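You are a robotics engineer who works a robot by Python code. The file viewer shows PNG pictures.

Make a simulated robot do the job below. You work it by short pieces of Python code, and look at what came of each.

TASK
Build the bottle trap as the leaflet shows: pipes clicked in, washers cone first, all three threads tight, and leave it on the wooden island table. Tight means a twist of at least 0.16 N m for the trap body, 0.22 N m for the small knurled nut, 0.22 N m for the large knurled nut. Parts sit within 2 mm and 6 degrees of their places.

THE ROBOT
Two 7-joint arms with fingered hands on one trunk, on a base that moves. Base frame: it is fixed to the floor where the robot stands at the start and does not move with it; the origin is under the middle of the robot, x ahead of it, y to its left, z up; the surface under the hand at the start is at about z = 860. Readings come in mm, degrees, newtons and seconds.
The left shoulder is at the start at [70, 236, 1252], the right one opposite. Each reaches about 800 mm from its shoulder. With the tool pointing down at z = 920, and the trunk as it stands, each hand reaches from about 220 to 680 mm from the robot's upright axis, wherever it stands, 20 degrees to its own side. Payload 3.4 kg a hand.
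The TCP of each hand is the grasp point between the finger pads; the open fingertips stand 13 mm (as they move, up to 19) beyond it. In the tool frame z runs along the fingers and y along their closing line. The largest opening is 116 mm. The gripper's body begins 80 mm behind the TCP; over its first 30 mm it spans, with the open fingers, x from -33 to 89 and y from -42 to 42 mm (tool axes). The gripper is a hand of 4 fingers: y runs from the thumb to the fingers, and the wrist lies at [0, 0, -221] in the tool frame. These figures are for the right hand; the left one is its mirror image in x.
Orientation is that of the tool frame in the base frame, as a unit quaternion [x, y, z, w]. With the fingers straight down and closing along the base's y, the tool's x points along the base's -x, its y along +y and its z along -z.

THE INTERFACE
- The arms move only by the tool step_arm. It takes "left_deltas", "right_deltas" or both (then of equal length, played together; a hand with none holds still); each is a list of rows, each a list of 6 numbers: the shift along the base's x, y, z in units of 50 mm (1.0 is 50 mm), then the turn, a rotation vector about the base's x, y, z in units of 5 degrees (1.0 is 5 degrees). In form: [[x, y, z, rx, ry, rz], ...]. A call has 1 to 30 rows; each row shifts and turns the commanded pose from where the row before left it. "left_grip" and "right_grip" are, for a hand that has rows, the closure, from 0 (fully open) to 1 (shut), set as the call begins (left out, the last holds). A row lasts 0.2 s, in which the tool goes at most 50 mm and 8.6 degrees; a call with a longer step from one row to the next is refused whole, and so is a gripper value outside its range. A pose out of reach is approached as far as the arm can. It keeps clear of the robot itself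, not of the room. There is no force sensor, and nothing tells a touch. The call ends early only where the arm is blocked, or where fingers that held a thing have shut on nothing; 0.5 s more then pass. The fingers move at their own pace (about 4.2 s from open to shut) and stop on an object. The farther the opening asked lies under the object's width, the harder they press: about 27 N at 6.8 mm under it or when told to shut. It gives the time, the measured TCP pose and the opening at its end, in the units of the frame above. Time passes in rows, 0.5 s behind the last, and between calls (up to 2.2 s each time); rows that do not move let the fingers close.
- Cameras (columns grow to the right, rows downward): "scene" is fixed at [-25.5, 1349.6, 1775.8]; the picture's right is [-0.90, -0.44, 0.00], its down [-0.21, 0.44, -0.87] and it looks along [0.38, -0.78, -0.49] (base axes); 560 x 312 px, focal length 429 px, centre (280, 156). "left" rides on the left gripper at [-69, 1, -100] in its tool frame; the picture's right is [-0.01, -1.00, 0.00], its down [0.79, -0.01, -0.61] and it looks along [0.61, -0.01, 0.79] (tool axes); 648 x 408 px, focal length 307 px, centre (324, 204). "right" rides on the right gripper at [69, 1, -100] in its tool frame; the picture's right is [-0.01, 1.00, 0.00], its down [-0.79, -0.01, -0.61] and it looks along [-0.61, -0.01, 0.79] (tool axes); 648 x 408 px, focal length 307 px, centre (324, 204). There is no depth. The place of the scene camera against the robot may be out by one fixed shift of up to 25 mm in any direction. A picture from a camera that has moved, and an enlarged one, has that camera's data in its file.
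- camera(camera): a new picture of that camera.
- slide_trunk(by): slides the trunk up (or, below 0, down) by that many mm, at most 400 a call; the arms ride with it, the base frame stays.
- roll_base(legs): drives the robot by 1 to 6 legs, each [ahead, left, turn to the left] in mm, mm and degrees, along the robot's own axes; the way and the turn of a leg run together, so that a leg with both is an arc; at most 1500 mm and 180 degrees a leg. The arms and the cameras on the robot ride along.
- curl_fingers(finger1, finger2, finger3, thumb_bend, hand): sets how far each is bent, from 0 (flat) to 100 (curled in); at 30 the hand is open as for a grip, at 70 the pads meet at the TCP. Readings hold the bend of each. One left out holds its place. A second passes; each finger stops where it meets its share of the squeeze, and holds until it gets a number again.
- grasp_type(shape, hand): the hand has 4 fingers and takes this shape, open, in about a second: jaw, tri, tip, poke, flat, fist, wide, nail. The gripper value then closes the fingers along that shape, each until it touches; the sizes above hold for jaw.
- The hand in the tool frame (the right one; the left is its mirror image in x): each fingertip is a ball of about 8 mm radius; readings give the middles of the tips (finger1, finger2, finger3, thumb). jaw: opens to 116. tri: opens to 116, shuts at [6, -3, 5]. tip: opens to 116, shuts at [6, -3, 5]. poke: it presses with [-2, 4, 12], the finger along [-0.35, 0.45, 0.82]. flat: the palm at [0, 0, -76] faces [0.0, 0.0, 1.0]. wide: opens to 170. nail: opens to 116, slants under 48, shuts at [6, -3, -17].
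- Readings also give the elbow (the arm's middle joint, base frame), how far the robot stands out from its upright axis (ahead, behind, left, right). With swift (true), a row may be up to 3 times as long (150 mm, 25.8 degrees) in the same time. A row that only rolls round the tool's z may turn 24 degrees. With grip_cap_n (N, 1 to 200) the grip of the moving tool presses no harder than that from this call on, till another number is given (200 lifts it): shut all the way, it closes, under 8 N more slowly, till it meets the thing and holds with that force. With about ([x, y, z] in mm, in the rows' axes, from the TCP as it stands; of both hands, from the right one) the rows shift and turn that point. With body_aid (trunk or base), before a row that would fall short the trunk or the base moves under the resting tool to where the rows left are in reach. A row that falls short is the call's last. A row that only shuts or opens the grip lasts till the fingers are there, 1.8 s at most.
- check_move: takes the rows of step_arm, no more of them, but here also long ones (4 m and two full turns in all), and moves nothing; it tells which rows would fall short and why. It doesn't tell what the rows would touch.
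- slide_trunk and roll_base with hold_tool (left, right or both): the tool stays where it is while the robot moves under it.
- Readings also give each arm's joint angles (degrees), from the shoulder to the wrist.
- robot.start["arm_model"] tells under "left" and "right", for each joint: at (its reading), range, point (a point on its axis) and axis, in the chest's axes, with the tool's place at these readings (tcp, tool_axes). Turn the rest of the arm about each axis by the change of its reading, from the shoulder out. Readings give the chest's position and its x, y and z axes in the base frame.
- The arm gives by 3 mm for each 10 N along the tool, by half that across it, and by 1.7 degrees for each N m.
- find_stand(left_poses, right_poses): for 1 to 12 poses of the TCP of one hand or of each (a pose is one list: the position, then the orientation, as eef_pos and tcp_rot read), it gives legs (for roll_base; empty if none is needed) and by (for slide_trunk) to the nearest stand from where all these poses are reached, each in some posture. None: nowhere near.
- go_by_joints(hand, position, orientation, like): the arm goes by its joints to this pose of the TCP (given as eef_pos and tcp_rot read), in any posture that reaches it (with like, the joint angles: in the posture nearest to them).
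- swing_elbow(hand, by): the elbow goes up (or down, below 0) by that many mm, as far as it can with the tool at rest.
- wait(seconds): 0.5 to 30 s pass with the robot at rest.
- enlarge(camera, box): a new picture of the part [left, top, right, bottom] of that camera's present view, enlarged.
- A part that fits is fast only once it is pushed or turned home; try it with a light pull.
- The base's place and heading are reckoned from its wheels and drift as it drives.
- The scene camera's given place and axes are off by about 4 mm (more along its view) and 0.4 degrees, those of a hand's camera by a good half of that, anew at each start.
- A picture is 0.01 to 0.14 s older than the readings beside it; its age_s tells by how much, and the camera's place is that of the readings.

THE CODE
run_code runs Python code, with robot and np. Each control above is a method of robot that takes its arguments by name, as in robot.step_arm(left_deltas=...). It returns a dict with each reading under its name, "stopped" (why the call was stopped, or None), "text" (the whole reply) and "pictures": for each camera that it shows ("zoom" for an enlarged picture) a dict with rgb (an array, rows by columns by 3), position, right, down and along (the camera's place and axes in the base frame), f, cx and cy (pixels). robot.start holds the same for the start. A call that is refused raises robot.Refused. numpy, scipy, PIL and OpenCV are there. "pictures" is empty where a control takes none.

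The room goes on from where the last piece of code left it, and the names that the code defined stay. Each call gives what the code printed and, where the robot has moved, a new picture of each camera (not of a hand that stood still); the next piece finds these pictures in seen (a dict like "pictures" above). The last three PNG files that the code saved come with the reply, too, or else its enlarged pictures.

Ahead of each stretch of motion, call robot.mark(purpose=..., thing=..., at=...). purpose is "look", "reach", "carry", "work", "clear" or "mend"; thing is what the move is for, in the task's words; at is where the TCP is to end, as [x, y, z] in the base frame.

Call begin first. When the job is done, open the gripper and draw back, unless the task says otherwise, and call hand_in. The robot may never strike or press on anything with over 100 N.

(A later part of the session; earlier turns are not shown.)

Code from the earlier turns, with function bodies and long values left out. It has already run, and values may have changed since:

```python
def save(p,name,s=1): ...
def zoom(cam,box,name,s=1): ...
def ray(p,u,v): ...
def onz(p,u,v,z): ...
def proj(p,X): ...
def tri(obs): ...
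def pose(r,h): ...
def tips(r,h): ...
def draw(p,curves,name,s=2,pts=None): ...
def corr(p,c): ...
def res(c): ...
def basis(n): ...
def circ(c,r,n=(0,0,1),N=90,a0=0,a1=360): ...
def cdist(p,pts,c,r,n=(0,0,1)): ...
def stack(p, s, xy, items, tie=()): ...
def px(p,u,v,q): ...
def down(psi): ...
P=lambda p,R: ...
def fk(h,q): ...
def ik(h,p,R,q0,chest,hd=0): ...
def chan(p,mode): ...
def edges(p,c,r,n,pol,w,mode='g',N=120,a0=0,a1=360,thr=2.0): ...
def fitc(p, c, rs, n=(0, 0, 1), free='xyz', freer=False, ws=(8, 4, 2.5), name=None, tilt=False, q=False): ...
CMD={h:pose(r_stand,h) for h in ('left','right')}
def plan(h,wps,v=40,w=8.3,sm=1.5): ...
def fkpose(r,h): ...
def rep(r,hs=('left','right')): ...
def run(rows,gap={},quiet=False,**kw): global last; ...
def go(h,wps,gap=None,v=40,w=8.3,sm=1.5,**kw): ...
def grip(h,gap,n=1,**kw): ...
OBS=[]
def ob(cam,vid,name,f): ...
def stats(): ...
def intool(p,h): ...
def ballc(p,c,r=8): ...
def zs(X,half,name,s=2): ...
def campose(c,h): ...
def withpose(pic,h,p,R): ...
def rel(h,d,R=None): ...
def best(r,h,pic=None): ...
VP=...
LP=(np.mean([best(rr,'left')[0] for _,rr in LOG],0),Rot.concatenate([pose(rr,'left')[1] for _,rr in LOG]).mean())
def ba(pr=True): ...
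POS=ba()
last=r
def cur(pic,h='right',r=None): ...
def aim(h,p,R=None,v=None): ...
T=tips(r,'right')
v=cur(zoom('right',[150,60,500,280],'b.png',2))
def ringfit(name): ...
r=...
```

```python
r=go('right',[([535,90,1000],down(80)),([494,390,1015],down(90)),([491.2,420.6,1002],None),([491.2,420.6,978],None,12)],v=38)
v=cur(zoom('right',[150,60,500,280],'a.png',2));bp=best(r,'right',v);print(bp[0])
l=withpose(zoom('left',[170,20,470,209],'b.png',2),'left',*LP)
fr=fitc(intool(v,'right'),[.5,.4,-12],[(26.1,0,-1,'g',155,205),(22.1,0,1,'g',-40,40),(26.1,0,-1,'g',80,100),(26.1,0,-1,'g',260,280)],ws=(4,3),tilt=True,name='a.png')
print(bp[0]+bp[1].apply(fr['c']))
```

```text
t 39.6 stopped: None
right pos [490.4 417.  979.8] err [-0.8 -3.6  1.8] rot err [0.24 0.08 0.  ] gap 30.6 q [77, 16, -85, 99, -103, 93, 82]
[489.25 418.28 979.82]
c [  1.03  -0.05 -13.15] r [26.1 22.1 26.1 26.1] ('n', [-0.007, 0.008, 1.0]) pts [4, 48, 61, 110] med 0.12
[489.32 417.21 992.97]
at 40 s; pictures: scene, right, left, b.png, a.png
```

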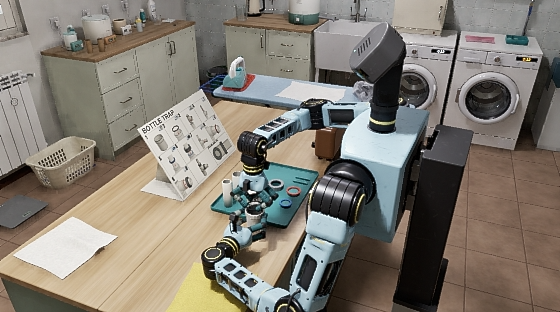

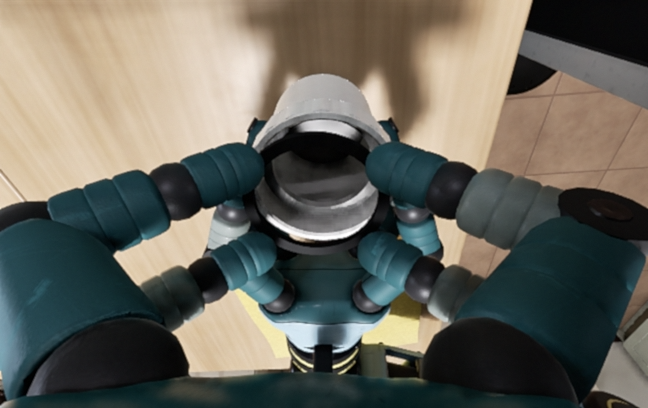

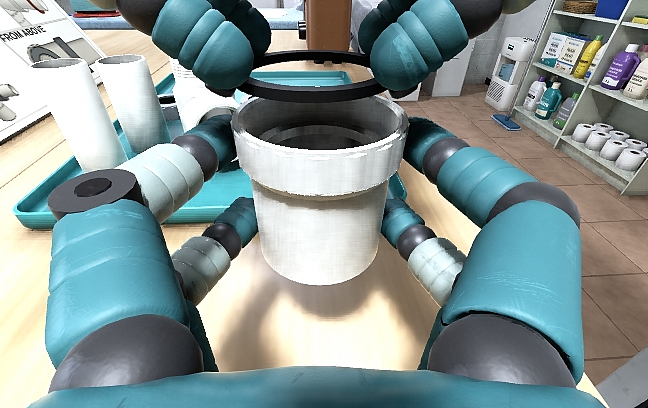

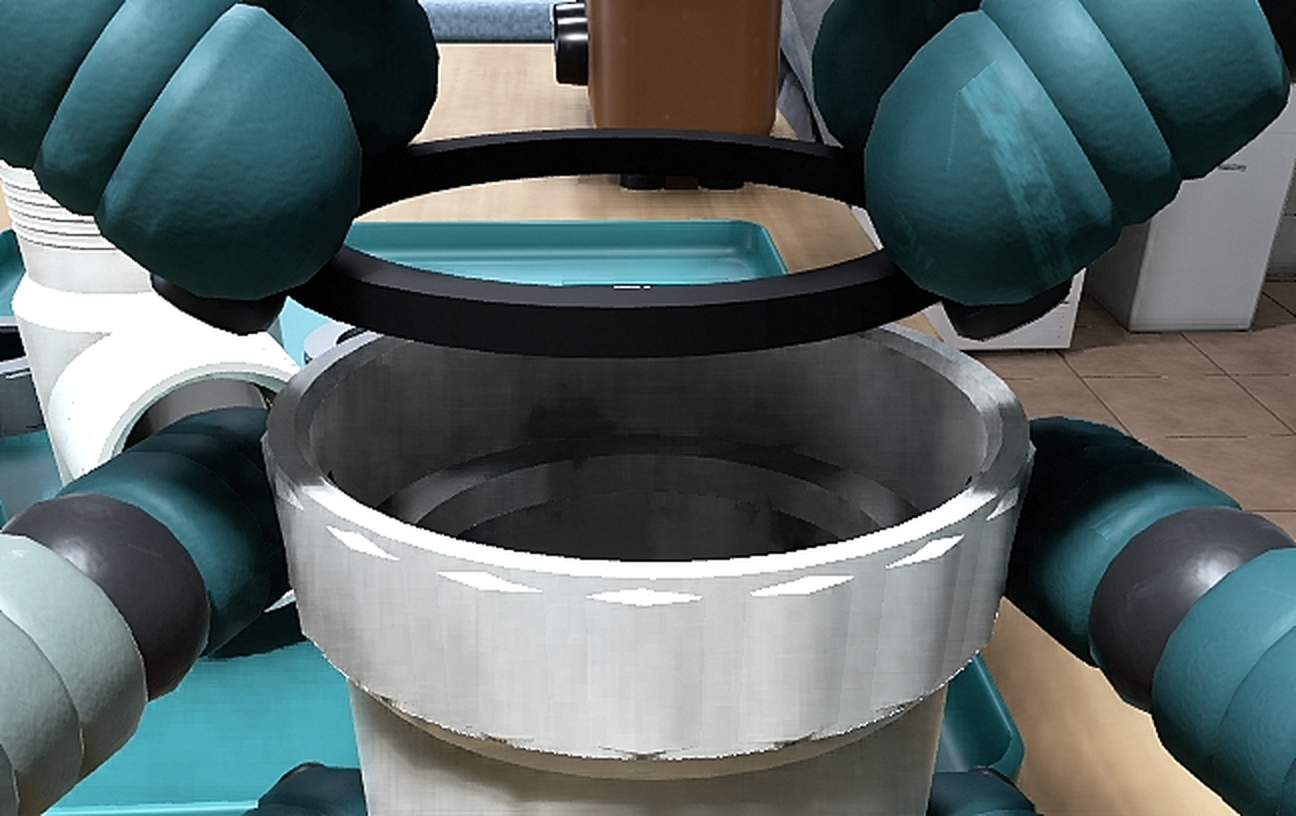

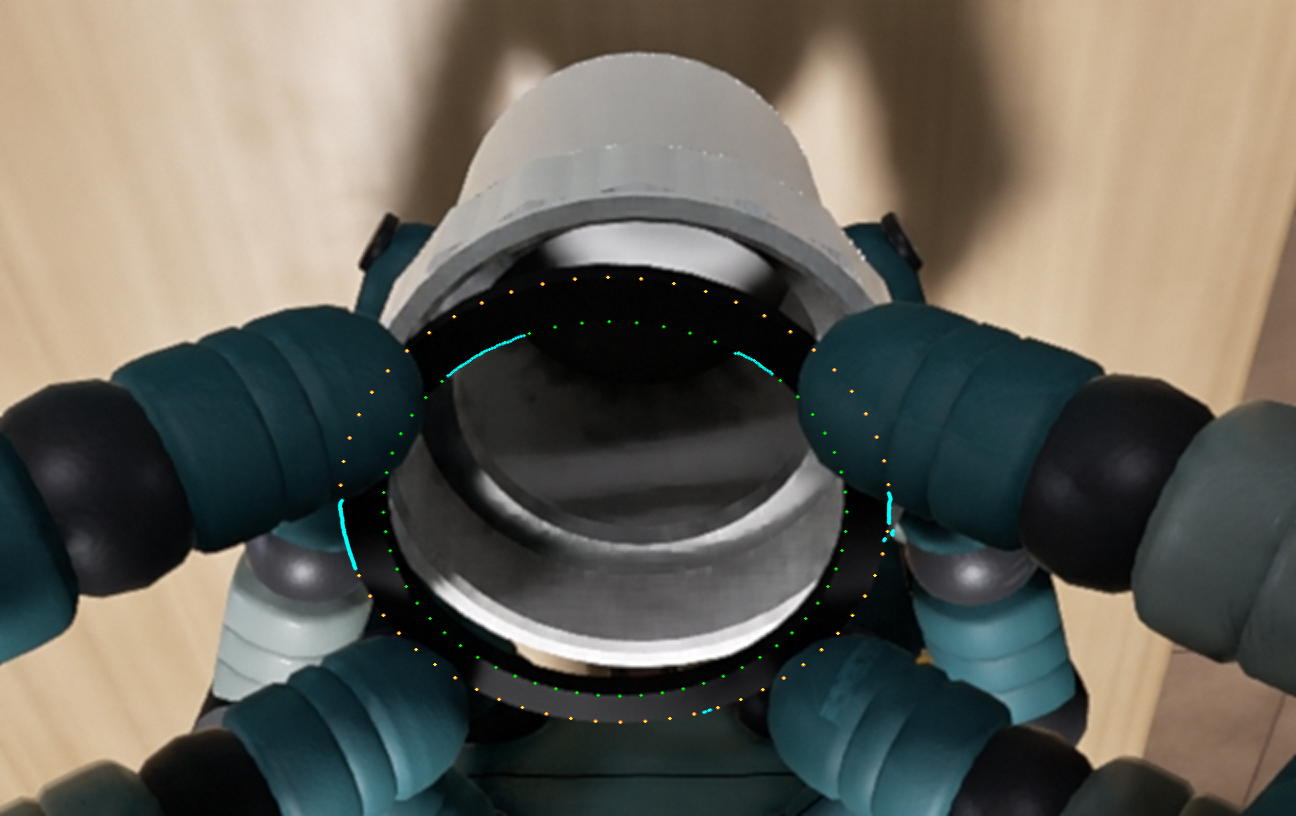

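```python
def rays2(fa,fb,shift=0):
    A=np.zeros((3,3));b=np.zeros(3)
    for f,s in ((fa,shift),(fb,0)):
        d=f['c']-f['p']['position'];d/=np.linalg.norm(d);M=np.eye(3)-np.outer(d,d)*.97;A+=M;b+=M@(f['c']+s)
    return np.linalg.solve(A,b)
cl=fitc(l,POS['cup2'],[(30.0,0,1,'r',60,120),(27.8,0,-1,'r',60,120),(26.8,-1.1,-1,'r',190,215),(26.8,-1.1,-1,'r',325,350),(30,0,1,'r',200,220),(30,0,1,'r',330,345)],ws=(5,3),name='a.png')
cr=fitc(v,POS['cup2'],[(30.0,0,1,'r',70,110),(26.8,-1.1,-1,'r',60,120),(30,0,-1,'r',230,310),(26.8,-1.1,-1,'r',240,300)],ws=(8,5,3),name='b.png')
rl=fitc(l,[491,417.5,992],[(26.1,0,-1,'g',245,295),(22.1,0,1,'g',60,120),(26.1,-4,-1,'g',60,120),(22.1,-4,1,'g',230,310)],ws=(14,8,4,3),name='a.png')
rr=dict(c=bp[0]+bp[1].apply([.6,.2,-12.3]),p=v);print(rr['c'])
C=rays2(cr,cl);Rg=rays2(rr,rl);print(C,Rg,Rg-C)
```

```text
c [488.96 419.61 977.39] r [30.  27.8 26.8 26.8 30.  30. ]  pts [120, 120, 120, 101, 72, 95] med 0.25
c [487.86 419.47 977.6 ] r [30.  26.8 30.  26.8]  pts [120, 120, 120, 18] med 0.23
c [492.18 404.63 988.45] r [26.1 22.1 26.1 22.1]  pts [96, 120, 120, 74] med 0.56
[489.07 417.64 992.12]
[488.41 419.61 977.39] [490.46 417.47 991.7 ] [ 2.05 -2.14 14.3 ]
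at 40 s; pictures: b.png, a.png
```

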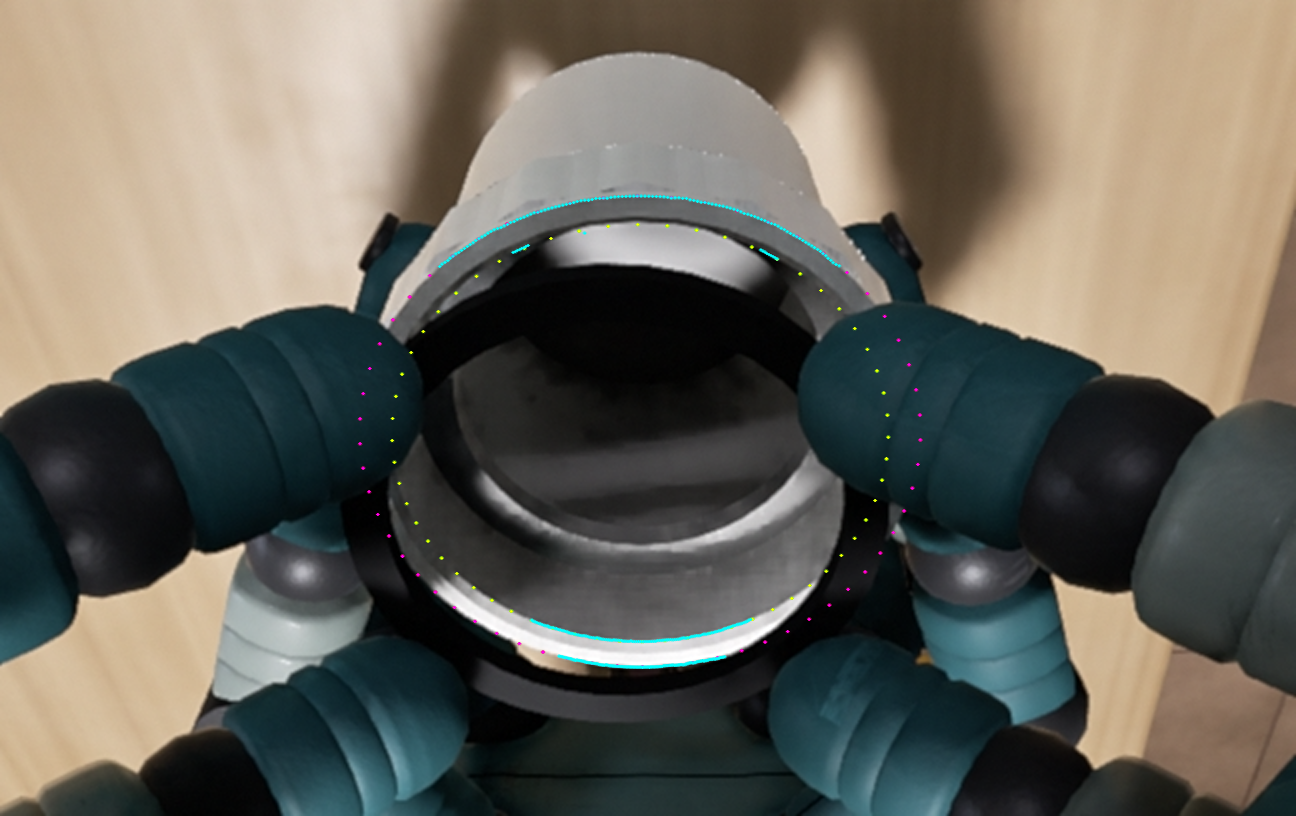

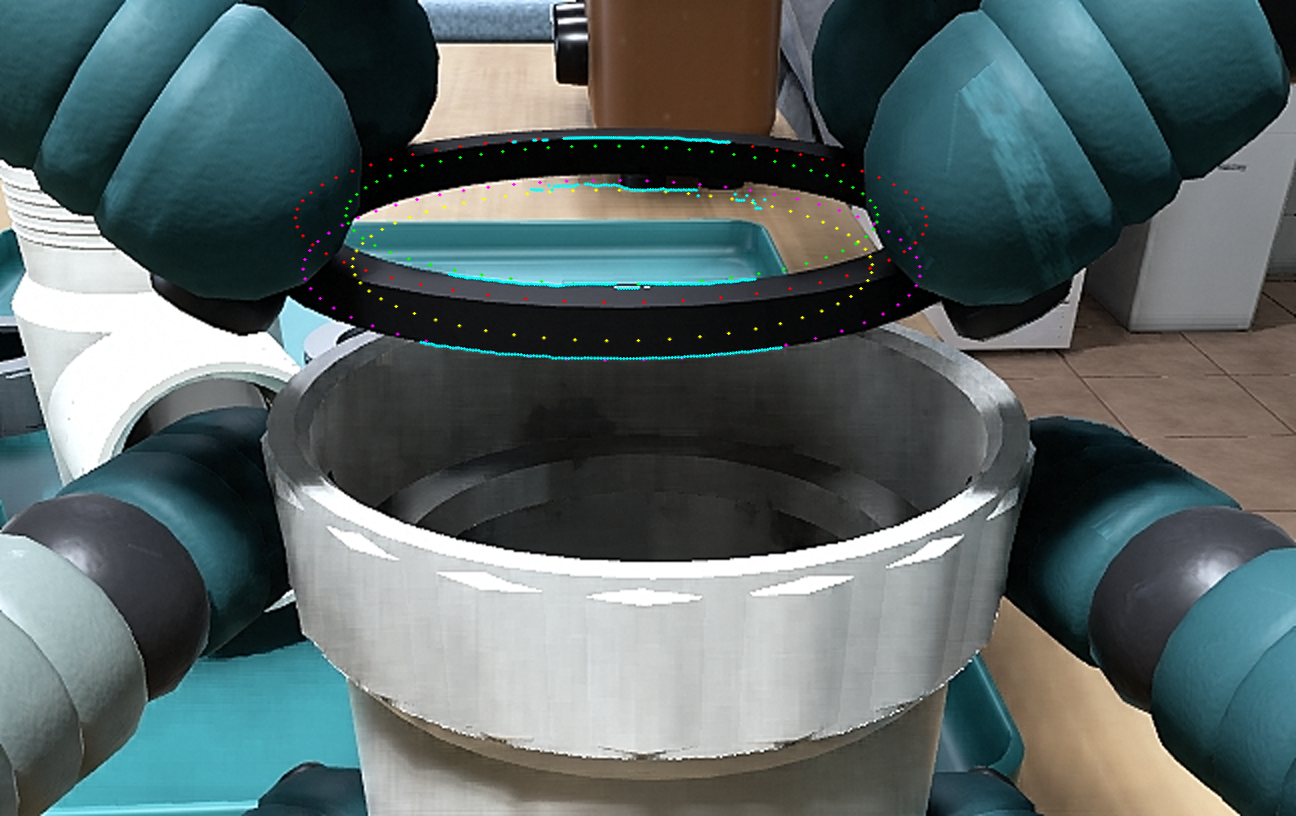

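```python
r=go('right',[rel('right',[-2,2.1,-9.2])],v=5)
v=cur(zoom('right',[150,60,500,280],'a.png',2));bp=best(r,'right',v);print(bp[0])
l=withpose(zoom('left',[170,20,470,209],'b.png',2),'left',*LP)
cr=fitc(v,C,[(30.0,0,1,'r',70,110),(26.8,-1.1,-1,'r',60,120),(30,0,0,'r',230,310)],ws=(8,5,3),name='a.png');print(bp[0]+bp[1].apply([.7,0,-12.5])-cr['c'])
draw(l,[circ(cl['c']+[0,0,5],26.1),circ(cl['c']+[0,0,1.4],26.1)],'b.png')
```

```text
t 40.8 stopped: None
right pos [488.2 420.4 972.3] err [-1.  -2.3  3.5] rot err [0.24 0.08 0.  ] gap 30.6 q [76, 15, -86, 99, -104, 92, 82]
[486.72 420.88 971.62]
c [488.01 420.44 975.92] r [30.  26.8 30. ]  pts [0, 25, 120] med 0.21
[-1.28 -0.3   8.19]
at 41 s; pictures: scene, right, a.png, b.png
```

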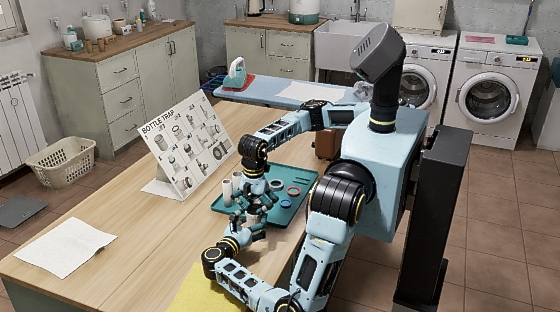

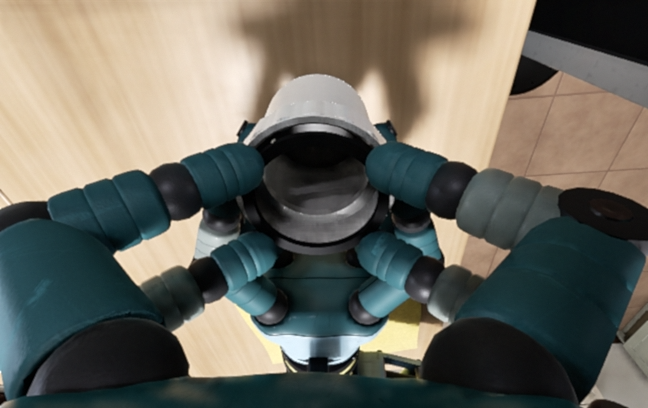

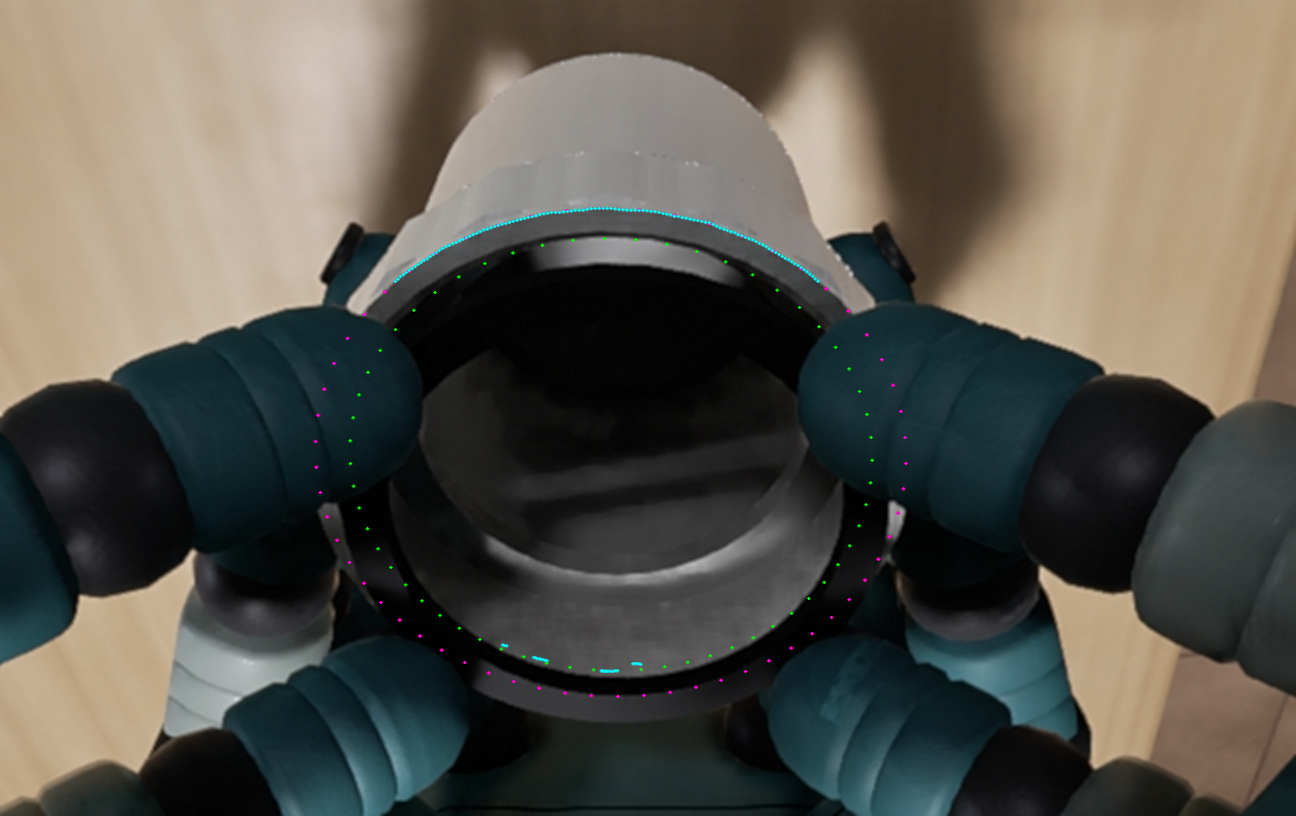

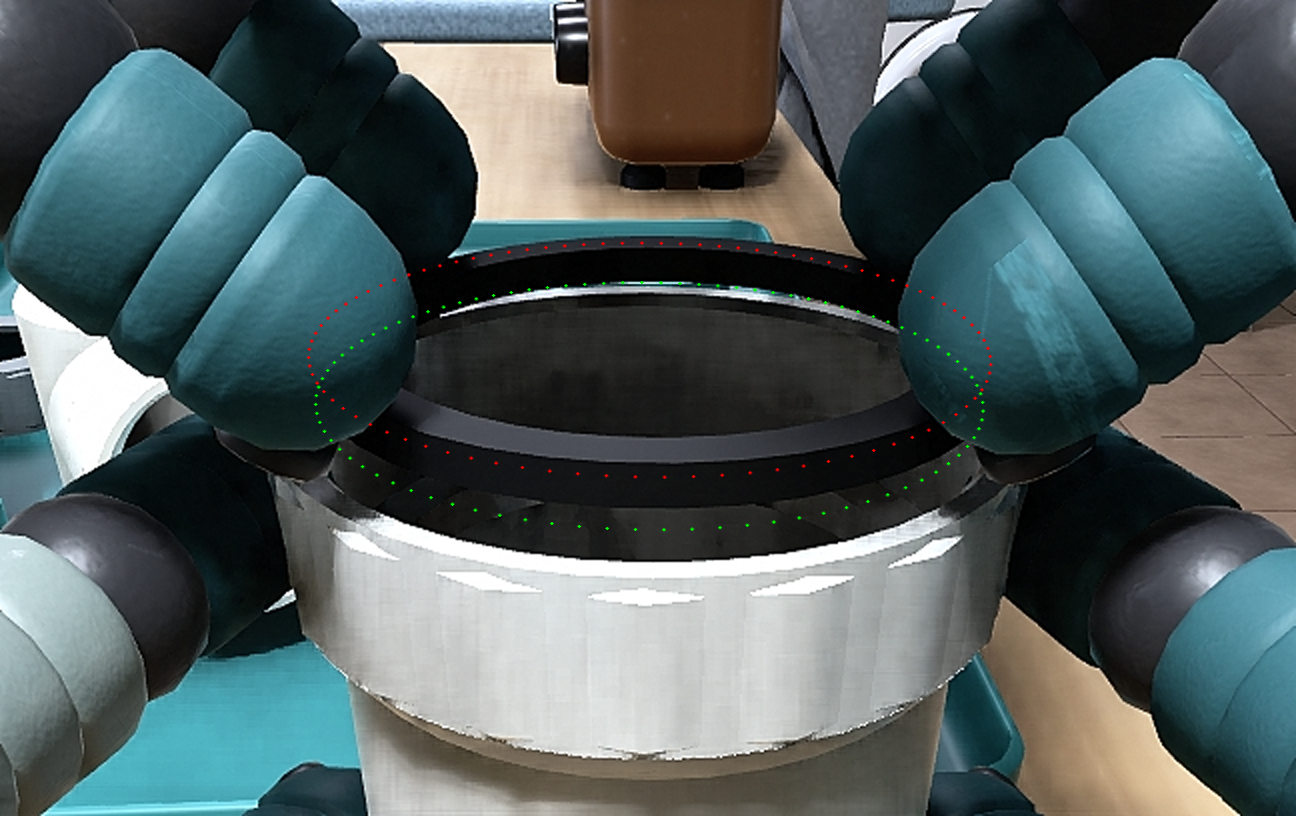

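```python
robot.mark(purpose='clear',thing='O-ring',at=[489,420,1010])
r=grip('right',42)
r=go('right',[rel('right',[2,-5,40],down(105))],v=20)
v=cur(zoom('right',[190,40,450,204],'a.png',2))
l=withpose(zoom('left',[200,70,440,221],'b.png',2),'left',*LP)
```

```text
t 41.8 stopped: None
right pos [488.3 420.7 972.2] err [-0.9 -2.   3.4] rot err [0.24 0.08 0.  ] gap 41.3 q [76, 15, -86, 99, -104, 92, 82]
t 43.2 stopped: None
right pos [ 486.9  416.2 1011.3] err [-4.3 -1.5  2.5] rot err [0.3  0.2  0.11] gap 41.5 q [80, 16, -83, 101, -99, 95, 68]
at 43 s; pictures: scene, right, a.png, b.png
```

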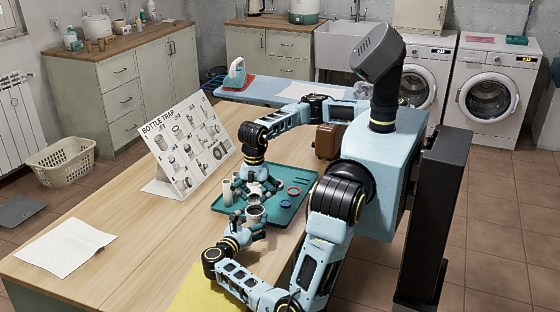

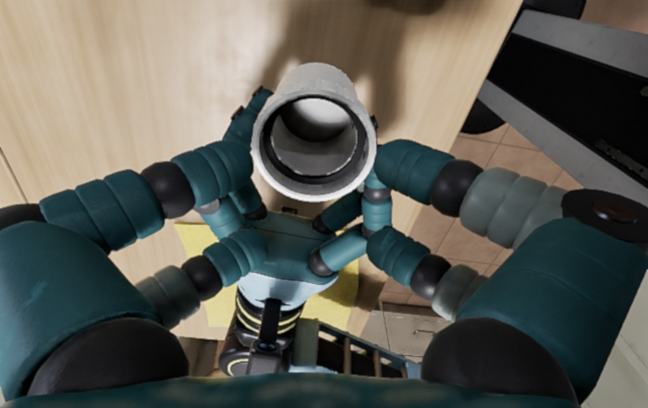

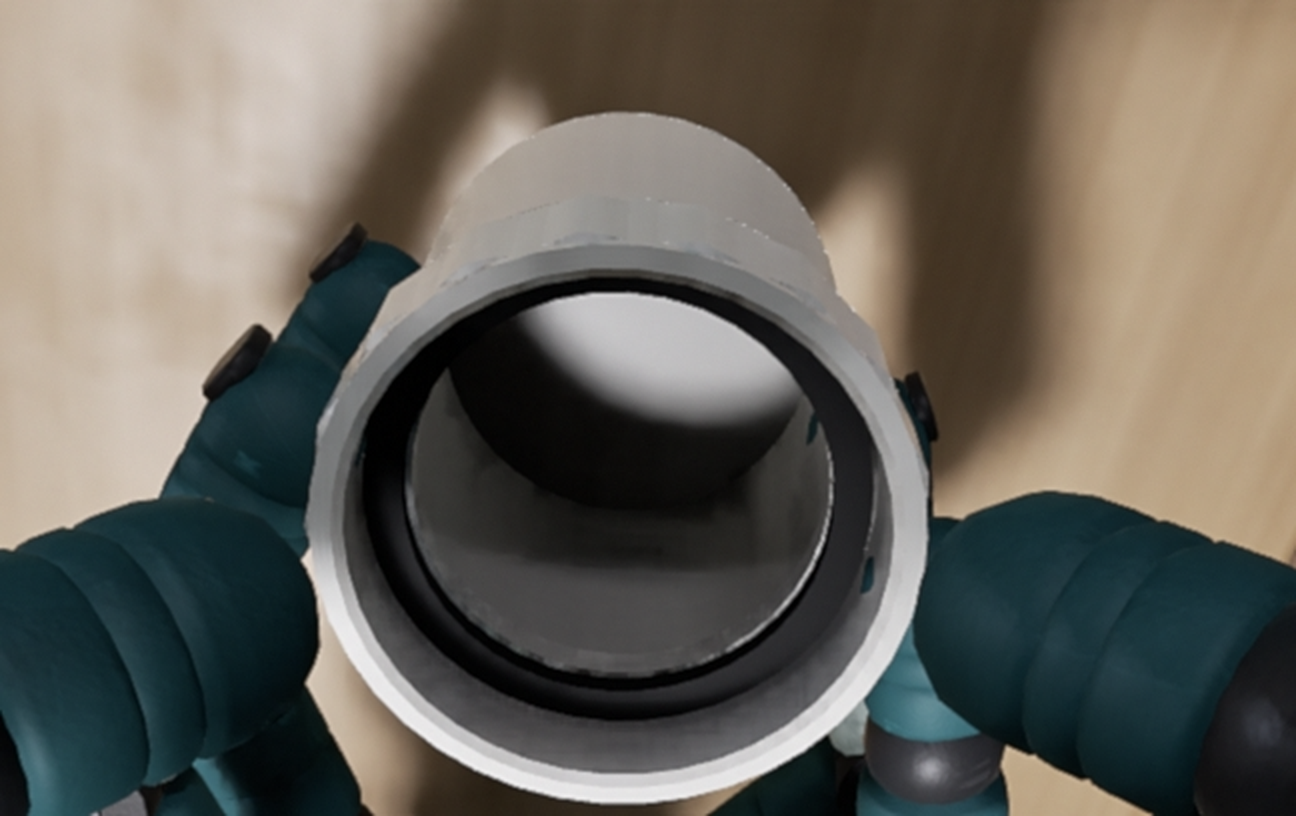

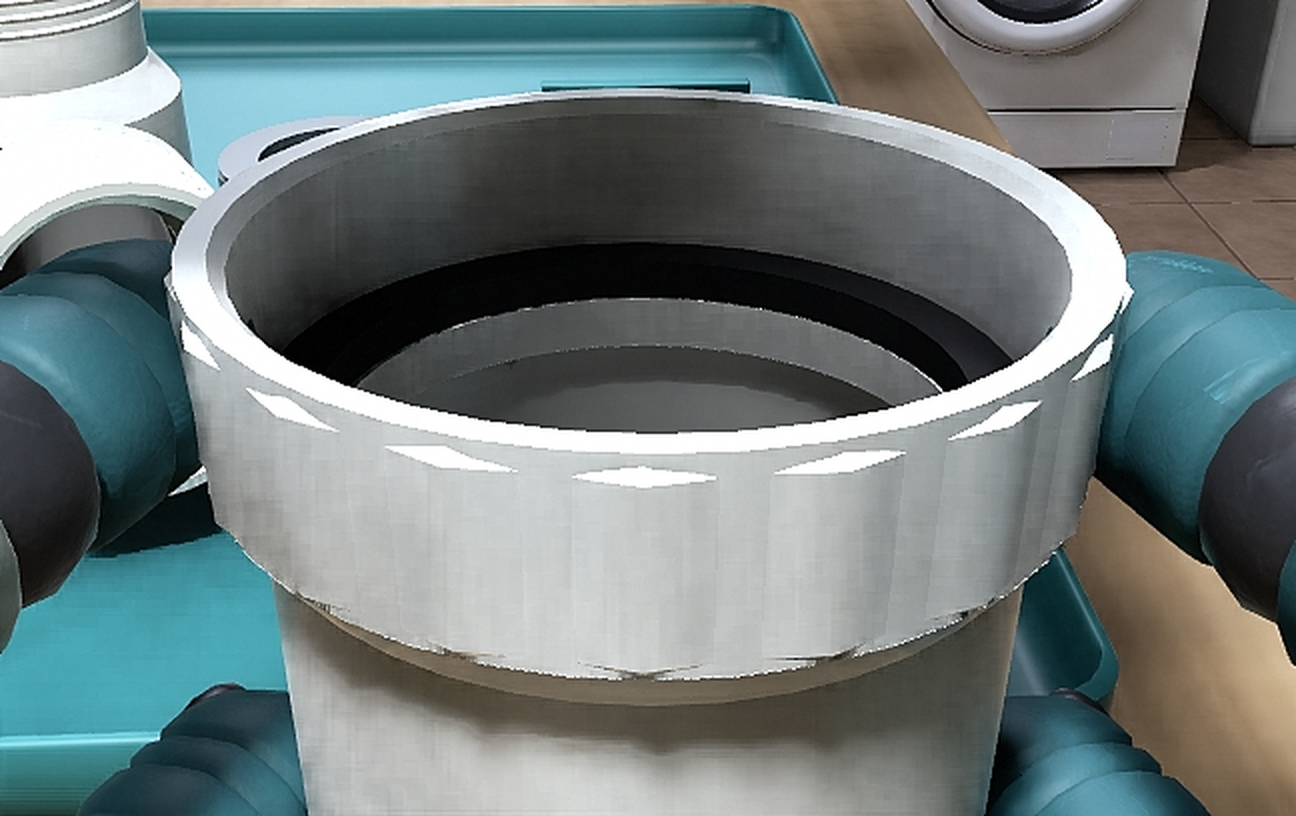

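```python
cr=fitc(v,C,[(30.0,0,1,'r',30,150),(26.8,-1.1,-1,'r',0,360),(30,0,0,'r',230,330),(26.6,-60,0,'b',240,330)],ws=(8,5,3),tilt=True,name='a.png')
fo=fitc(v,cr['c']-[0,0,10.5],[(26.1,0,-1,'g',30,180),(22.1,0,1,'g',220,350)],ws=(8,5,3),tilt=True)
robot.mark(purpose='reach',thing='trap body',at=[597,229,950])
last=robot.grasp_type(shape='jaw',hand='right')
r=go('right',[([530,350,1030],down(145)),([598,235,1020],down(200)),([600,230,995],down(209))],gap=46,v=30)
v=cur(zoom('right',[170,20,470,209],'b.png',2));bp=best(r,'right',v);print(bp[0])
fb=fitc(v,[597.5,229.5,958],[(22.3,0,1,'r'),(20.4,0,-1,'r')],ws=(8,5,3),name='b.png')
```

```text
c [488.18 419.97 978.11] r [30.  26.8 30.  26.6] ('n', [0.0, 0.005, 1.0]) pts [118, 120, 115, 116] med 0.25
c [488.46 419.6  968.22] r [26.1 22.1] ('n', [0.003, -0.001, 1.0]) pts [120, 104] med 0.12
t 48.2 stopped: None
right pos [597.8 228.  994.6] err [-2.2 -2.  -0.4] rot err [-0.31  0.28 -0.15] gap 45.9 q [81, 39, -84, 90, -97, 91, -69]
[597.55 227.33 994.45]
c [598.46 229.48 956.99] r [22.3 20.4]  pts [108, 106] med 0.06
at 48 s; pictures: scene, right, left, a.png, b.png
```

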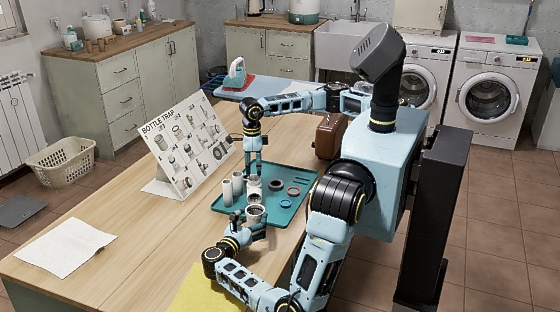

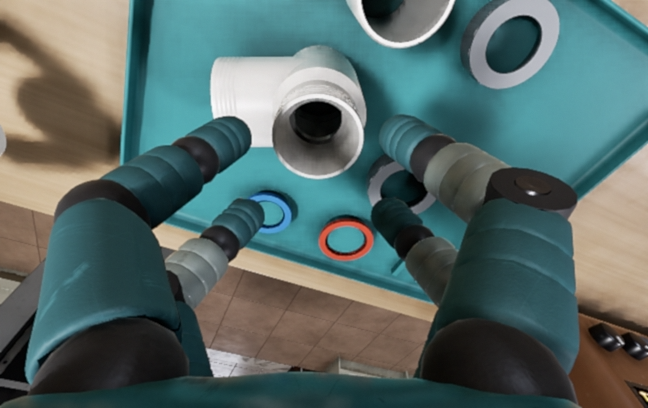

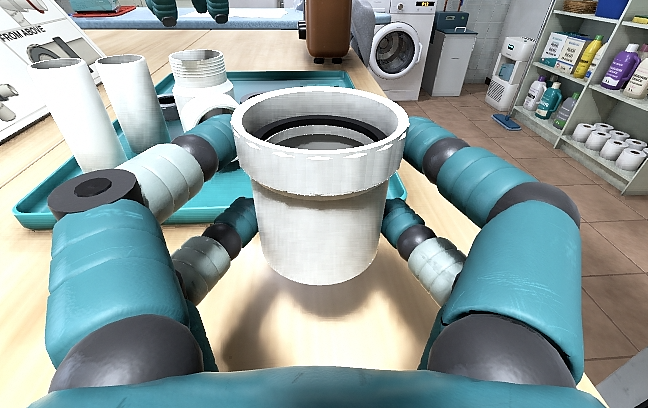

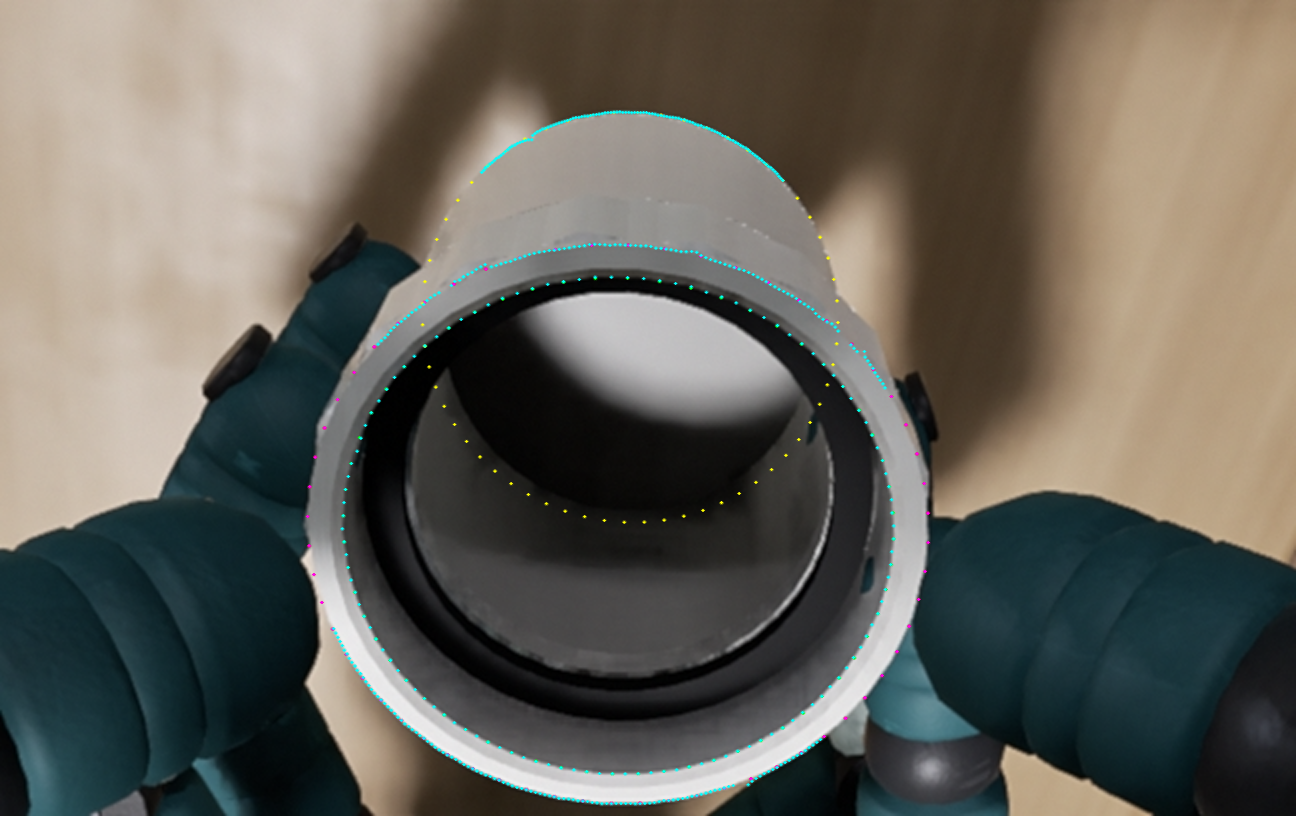

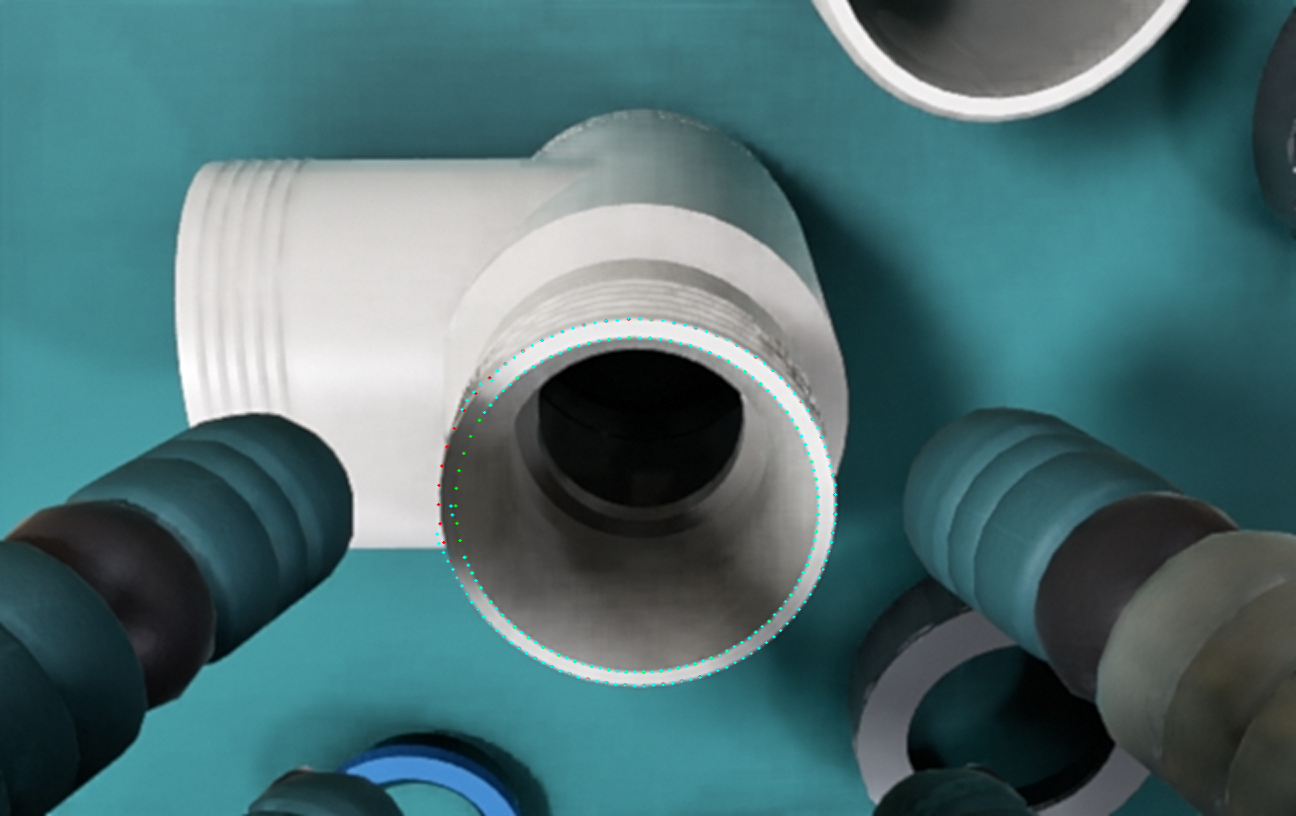

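```python
VP[('right','E')]=bp;ob('right','E','bd',fb)
vv=cur(zoom('right',[235,180,395,280],'a.png',1));ob('right','E','red',fitc(vv,POS['red'],[(26.3,0,1,'red',100,320),(20.4,0,-1,'red',-80,140)],ws=(12,6,3)))
vv=cur(zoom('right',[440,0,590,95],'a.png',1));ob('right','E','sn',fitc(vv,POS['sn'],[(26.1,0,1,'r'),(16.5,0,-1,'r')],ws=(14,6,3)))
r=go('right',[aim('right',[598.4,229.3,975],None,20),aim('right',[598.4,229.3,949],None,12)])
r=grip('right',0,grip_cap_n=16);print(r['right_fingertips'])
def bodyfit(name,c0=(0,0,-8)):
    v=intool(zoom('right',[170,40,470,240],name,2),'right')
    return fitc(v,c0,[(22.3,0,1,'r',100,260),(20.4,0,-1,'r',-70,70),(22.3,0,1,'r',-50,50),(26.3,27,1,'r',-40,40)],ws=(10,5,3),tilt=True,name=name)
fb=bodyfit('a.png')
```

```text
c [483.46 138.88 880.89] r [26.3 20.4]  pts [120, 120] med 0.23
c [680.99 136.4  883.3 ] r [26.1 16.5]  pts [102, 120] med 0.48
t 49.6 stopped: None
right pos [599.2 230.6 950.2] err [-1.61 -0.8   0.63] rot err [-0.31  0.28 -0.15] gap 45.9 q [77, 38, -86, 88, -100, 86, -70]
t 51.1 stopped: None
right pos [599.3 230.6 950. ] err [-1.51 -0.8   0.43] rot err [-0.31  0.28 -0.15] gap 25.4 q [77, 38, -86, 88, -100, 86, -70]
[[18.3, 18.1, 4.0], [-19.1, 22.3, 5.5], [-18.7, -22.0, 4.6], [18.5, -18.3, 4.9]]
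c [-0.88 -0.09 -7.78] r [22.3 20.4 22.3 26.3] ('n', [0.046, 0.009, 0.999]) pts [93, 100, 120, 99] med 0.25
at 51 s; pictures: scene, right, a.png
```

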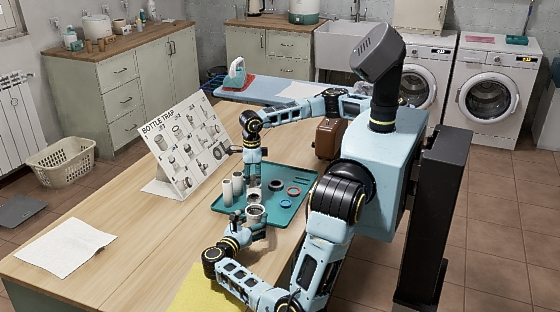

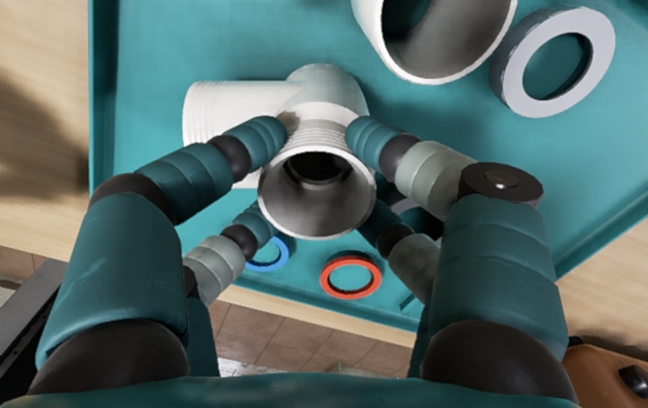

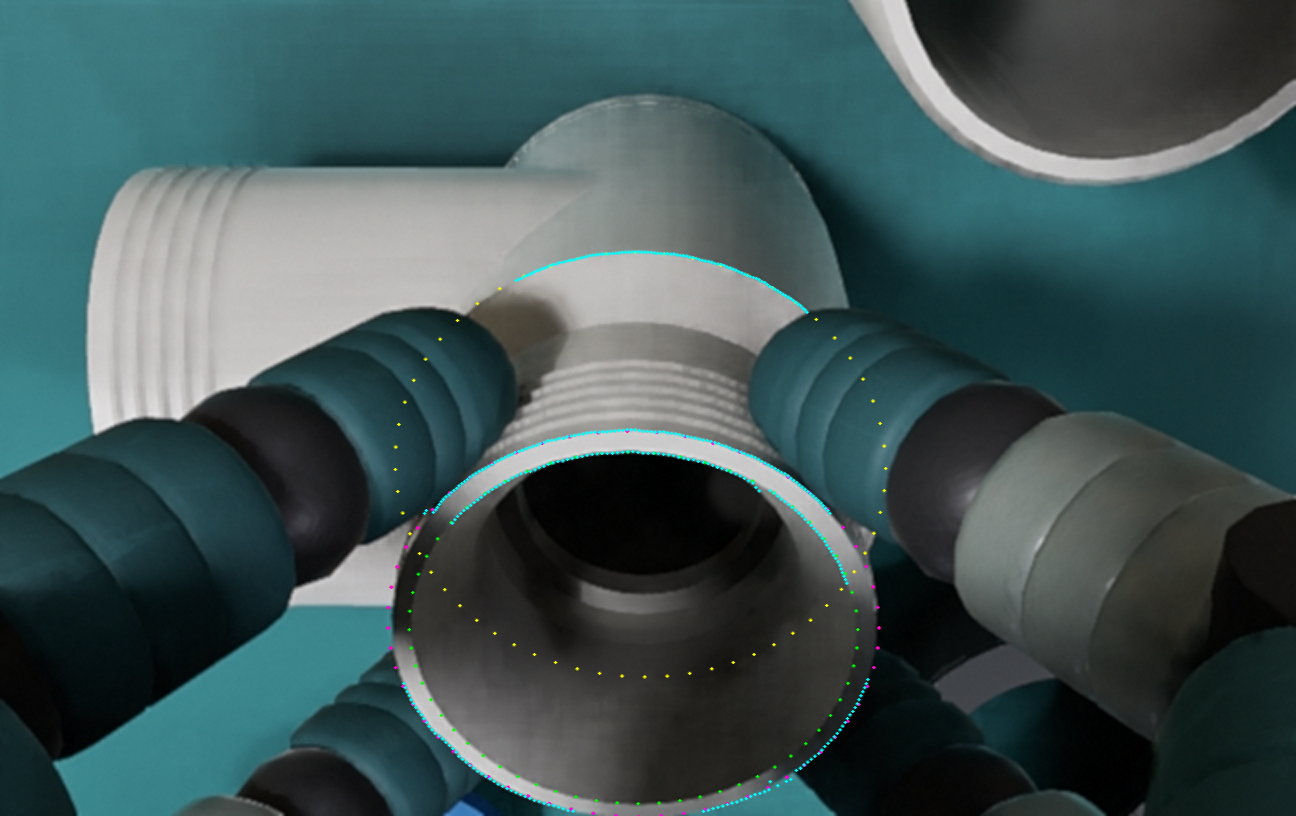

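```python
vE=v;fE=OBS[-3][3]
fs=fitc(vE,fE['c']-[0,0,27],[(26.3,0,1,'r',-10,70)],free='z',ws=(8,4,3));fbt=fitc(vE,fE['c']-[0,0,91],[(26.3,0,1,'r',-10,80)],free='z',ws=(8,4,3))
dS=fE['c'][2]-fs['c'][2];dB=fE['c'][2]-fbt['c'][2];print(dS,dB)
def bodyfit(name,c0=(-1.5,0,-7.3),pol=1):
    v=intool(zoom('right',[160,45,480,247],name,2),'right')
    return fitc(v,c0,[(22.3,0,1,'r',200,250),(22.3,0,1,'r',100,130),(20.4,0,-1,'r',-70,70),(22.3,0,1,'r',-50,50),(26.3,dS,0,'r',-30,30),(26.3,dB,pol,'r',-40,60)],ws=(6,4,3),tilt=True,name=name)
fb=bodyfit('a.png')
robot.mark(purpose='carry',thing='trap body',at=[489,420,1058])
r=go('right',[rel('right',[0,0,30])+(20,),([592,240,1085],down(235)),([500,400,1100],down(315)),([492,420,1095],down(330)),([492.5,420,1072],None,12)],v=40);print(r['text'].split('right_elbow')[1][:200])
fb=bodyfit('b.png',pol=0)
l=withpose(zoom('left',[170,10,470,199],'c.png',2),'left',*LP)
```

```text
c [598.46 229.48 927.26] r [26.3]  pts [120] med 0.24
c [598.46 229.48 871.81] r [26.3]  pts [114] med 0.22
29.7240629781121 85.17508201593239
c [-1.52 -0.13 -6.92] r [22.3 22.3 20.4 22.3 26.3 26.3] ('n', [0.028, 0.008, 1.0]) pts [120, 120, 101, 119, 118, 120] med 0.24
t 56.2 stopped: None
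right pos [ 490.6  418.7 1073.1] err [-1.9 -1.3  1.1] rot err [-0.33  0.09 -0.27] gap 25.1 q [88, 14, -81, 99, -90, 99, -157]
: [424.3, 124.6, 1250.1]
right joints allow a turn about the tool's z of: [330.0, -10.0]
trunk travel left (down, up): [-758.0, 182.0]
robot x, y, heading: [85.0, 411.2, -0.9]
stands out: [466.0, 263.
c [-1.91 -0.01 -6.76] r [22.3 22.3 20.4 22.3 26.3 26.3] ('n', [0.025, 0.005, 1.0]) pts [120, 120, 84, 113, 120, 55] med 0.28
at 56 s; pictures: scene, right, left, a.png, b.png, c.png
```

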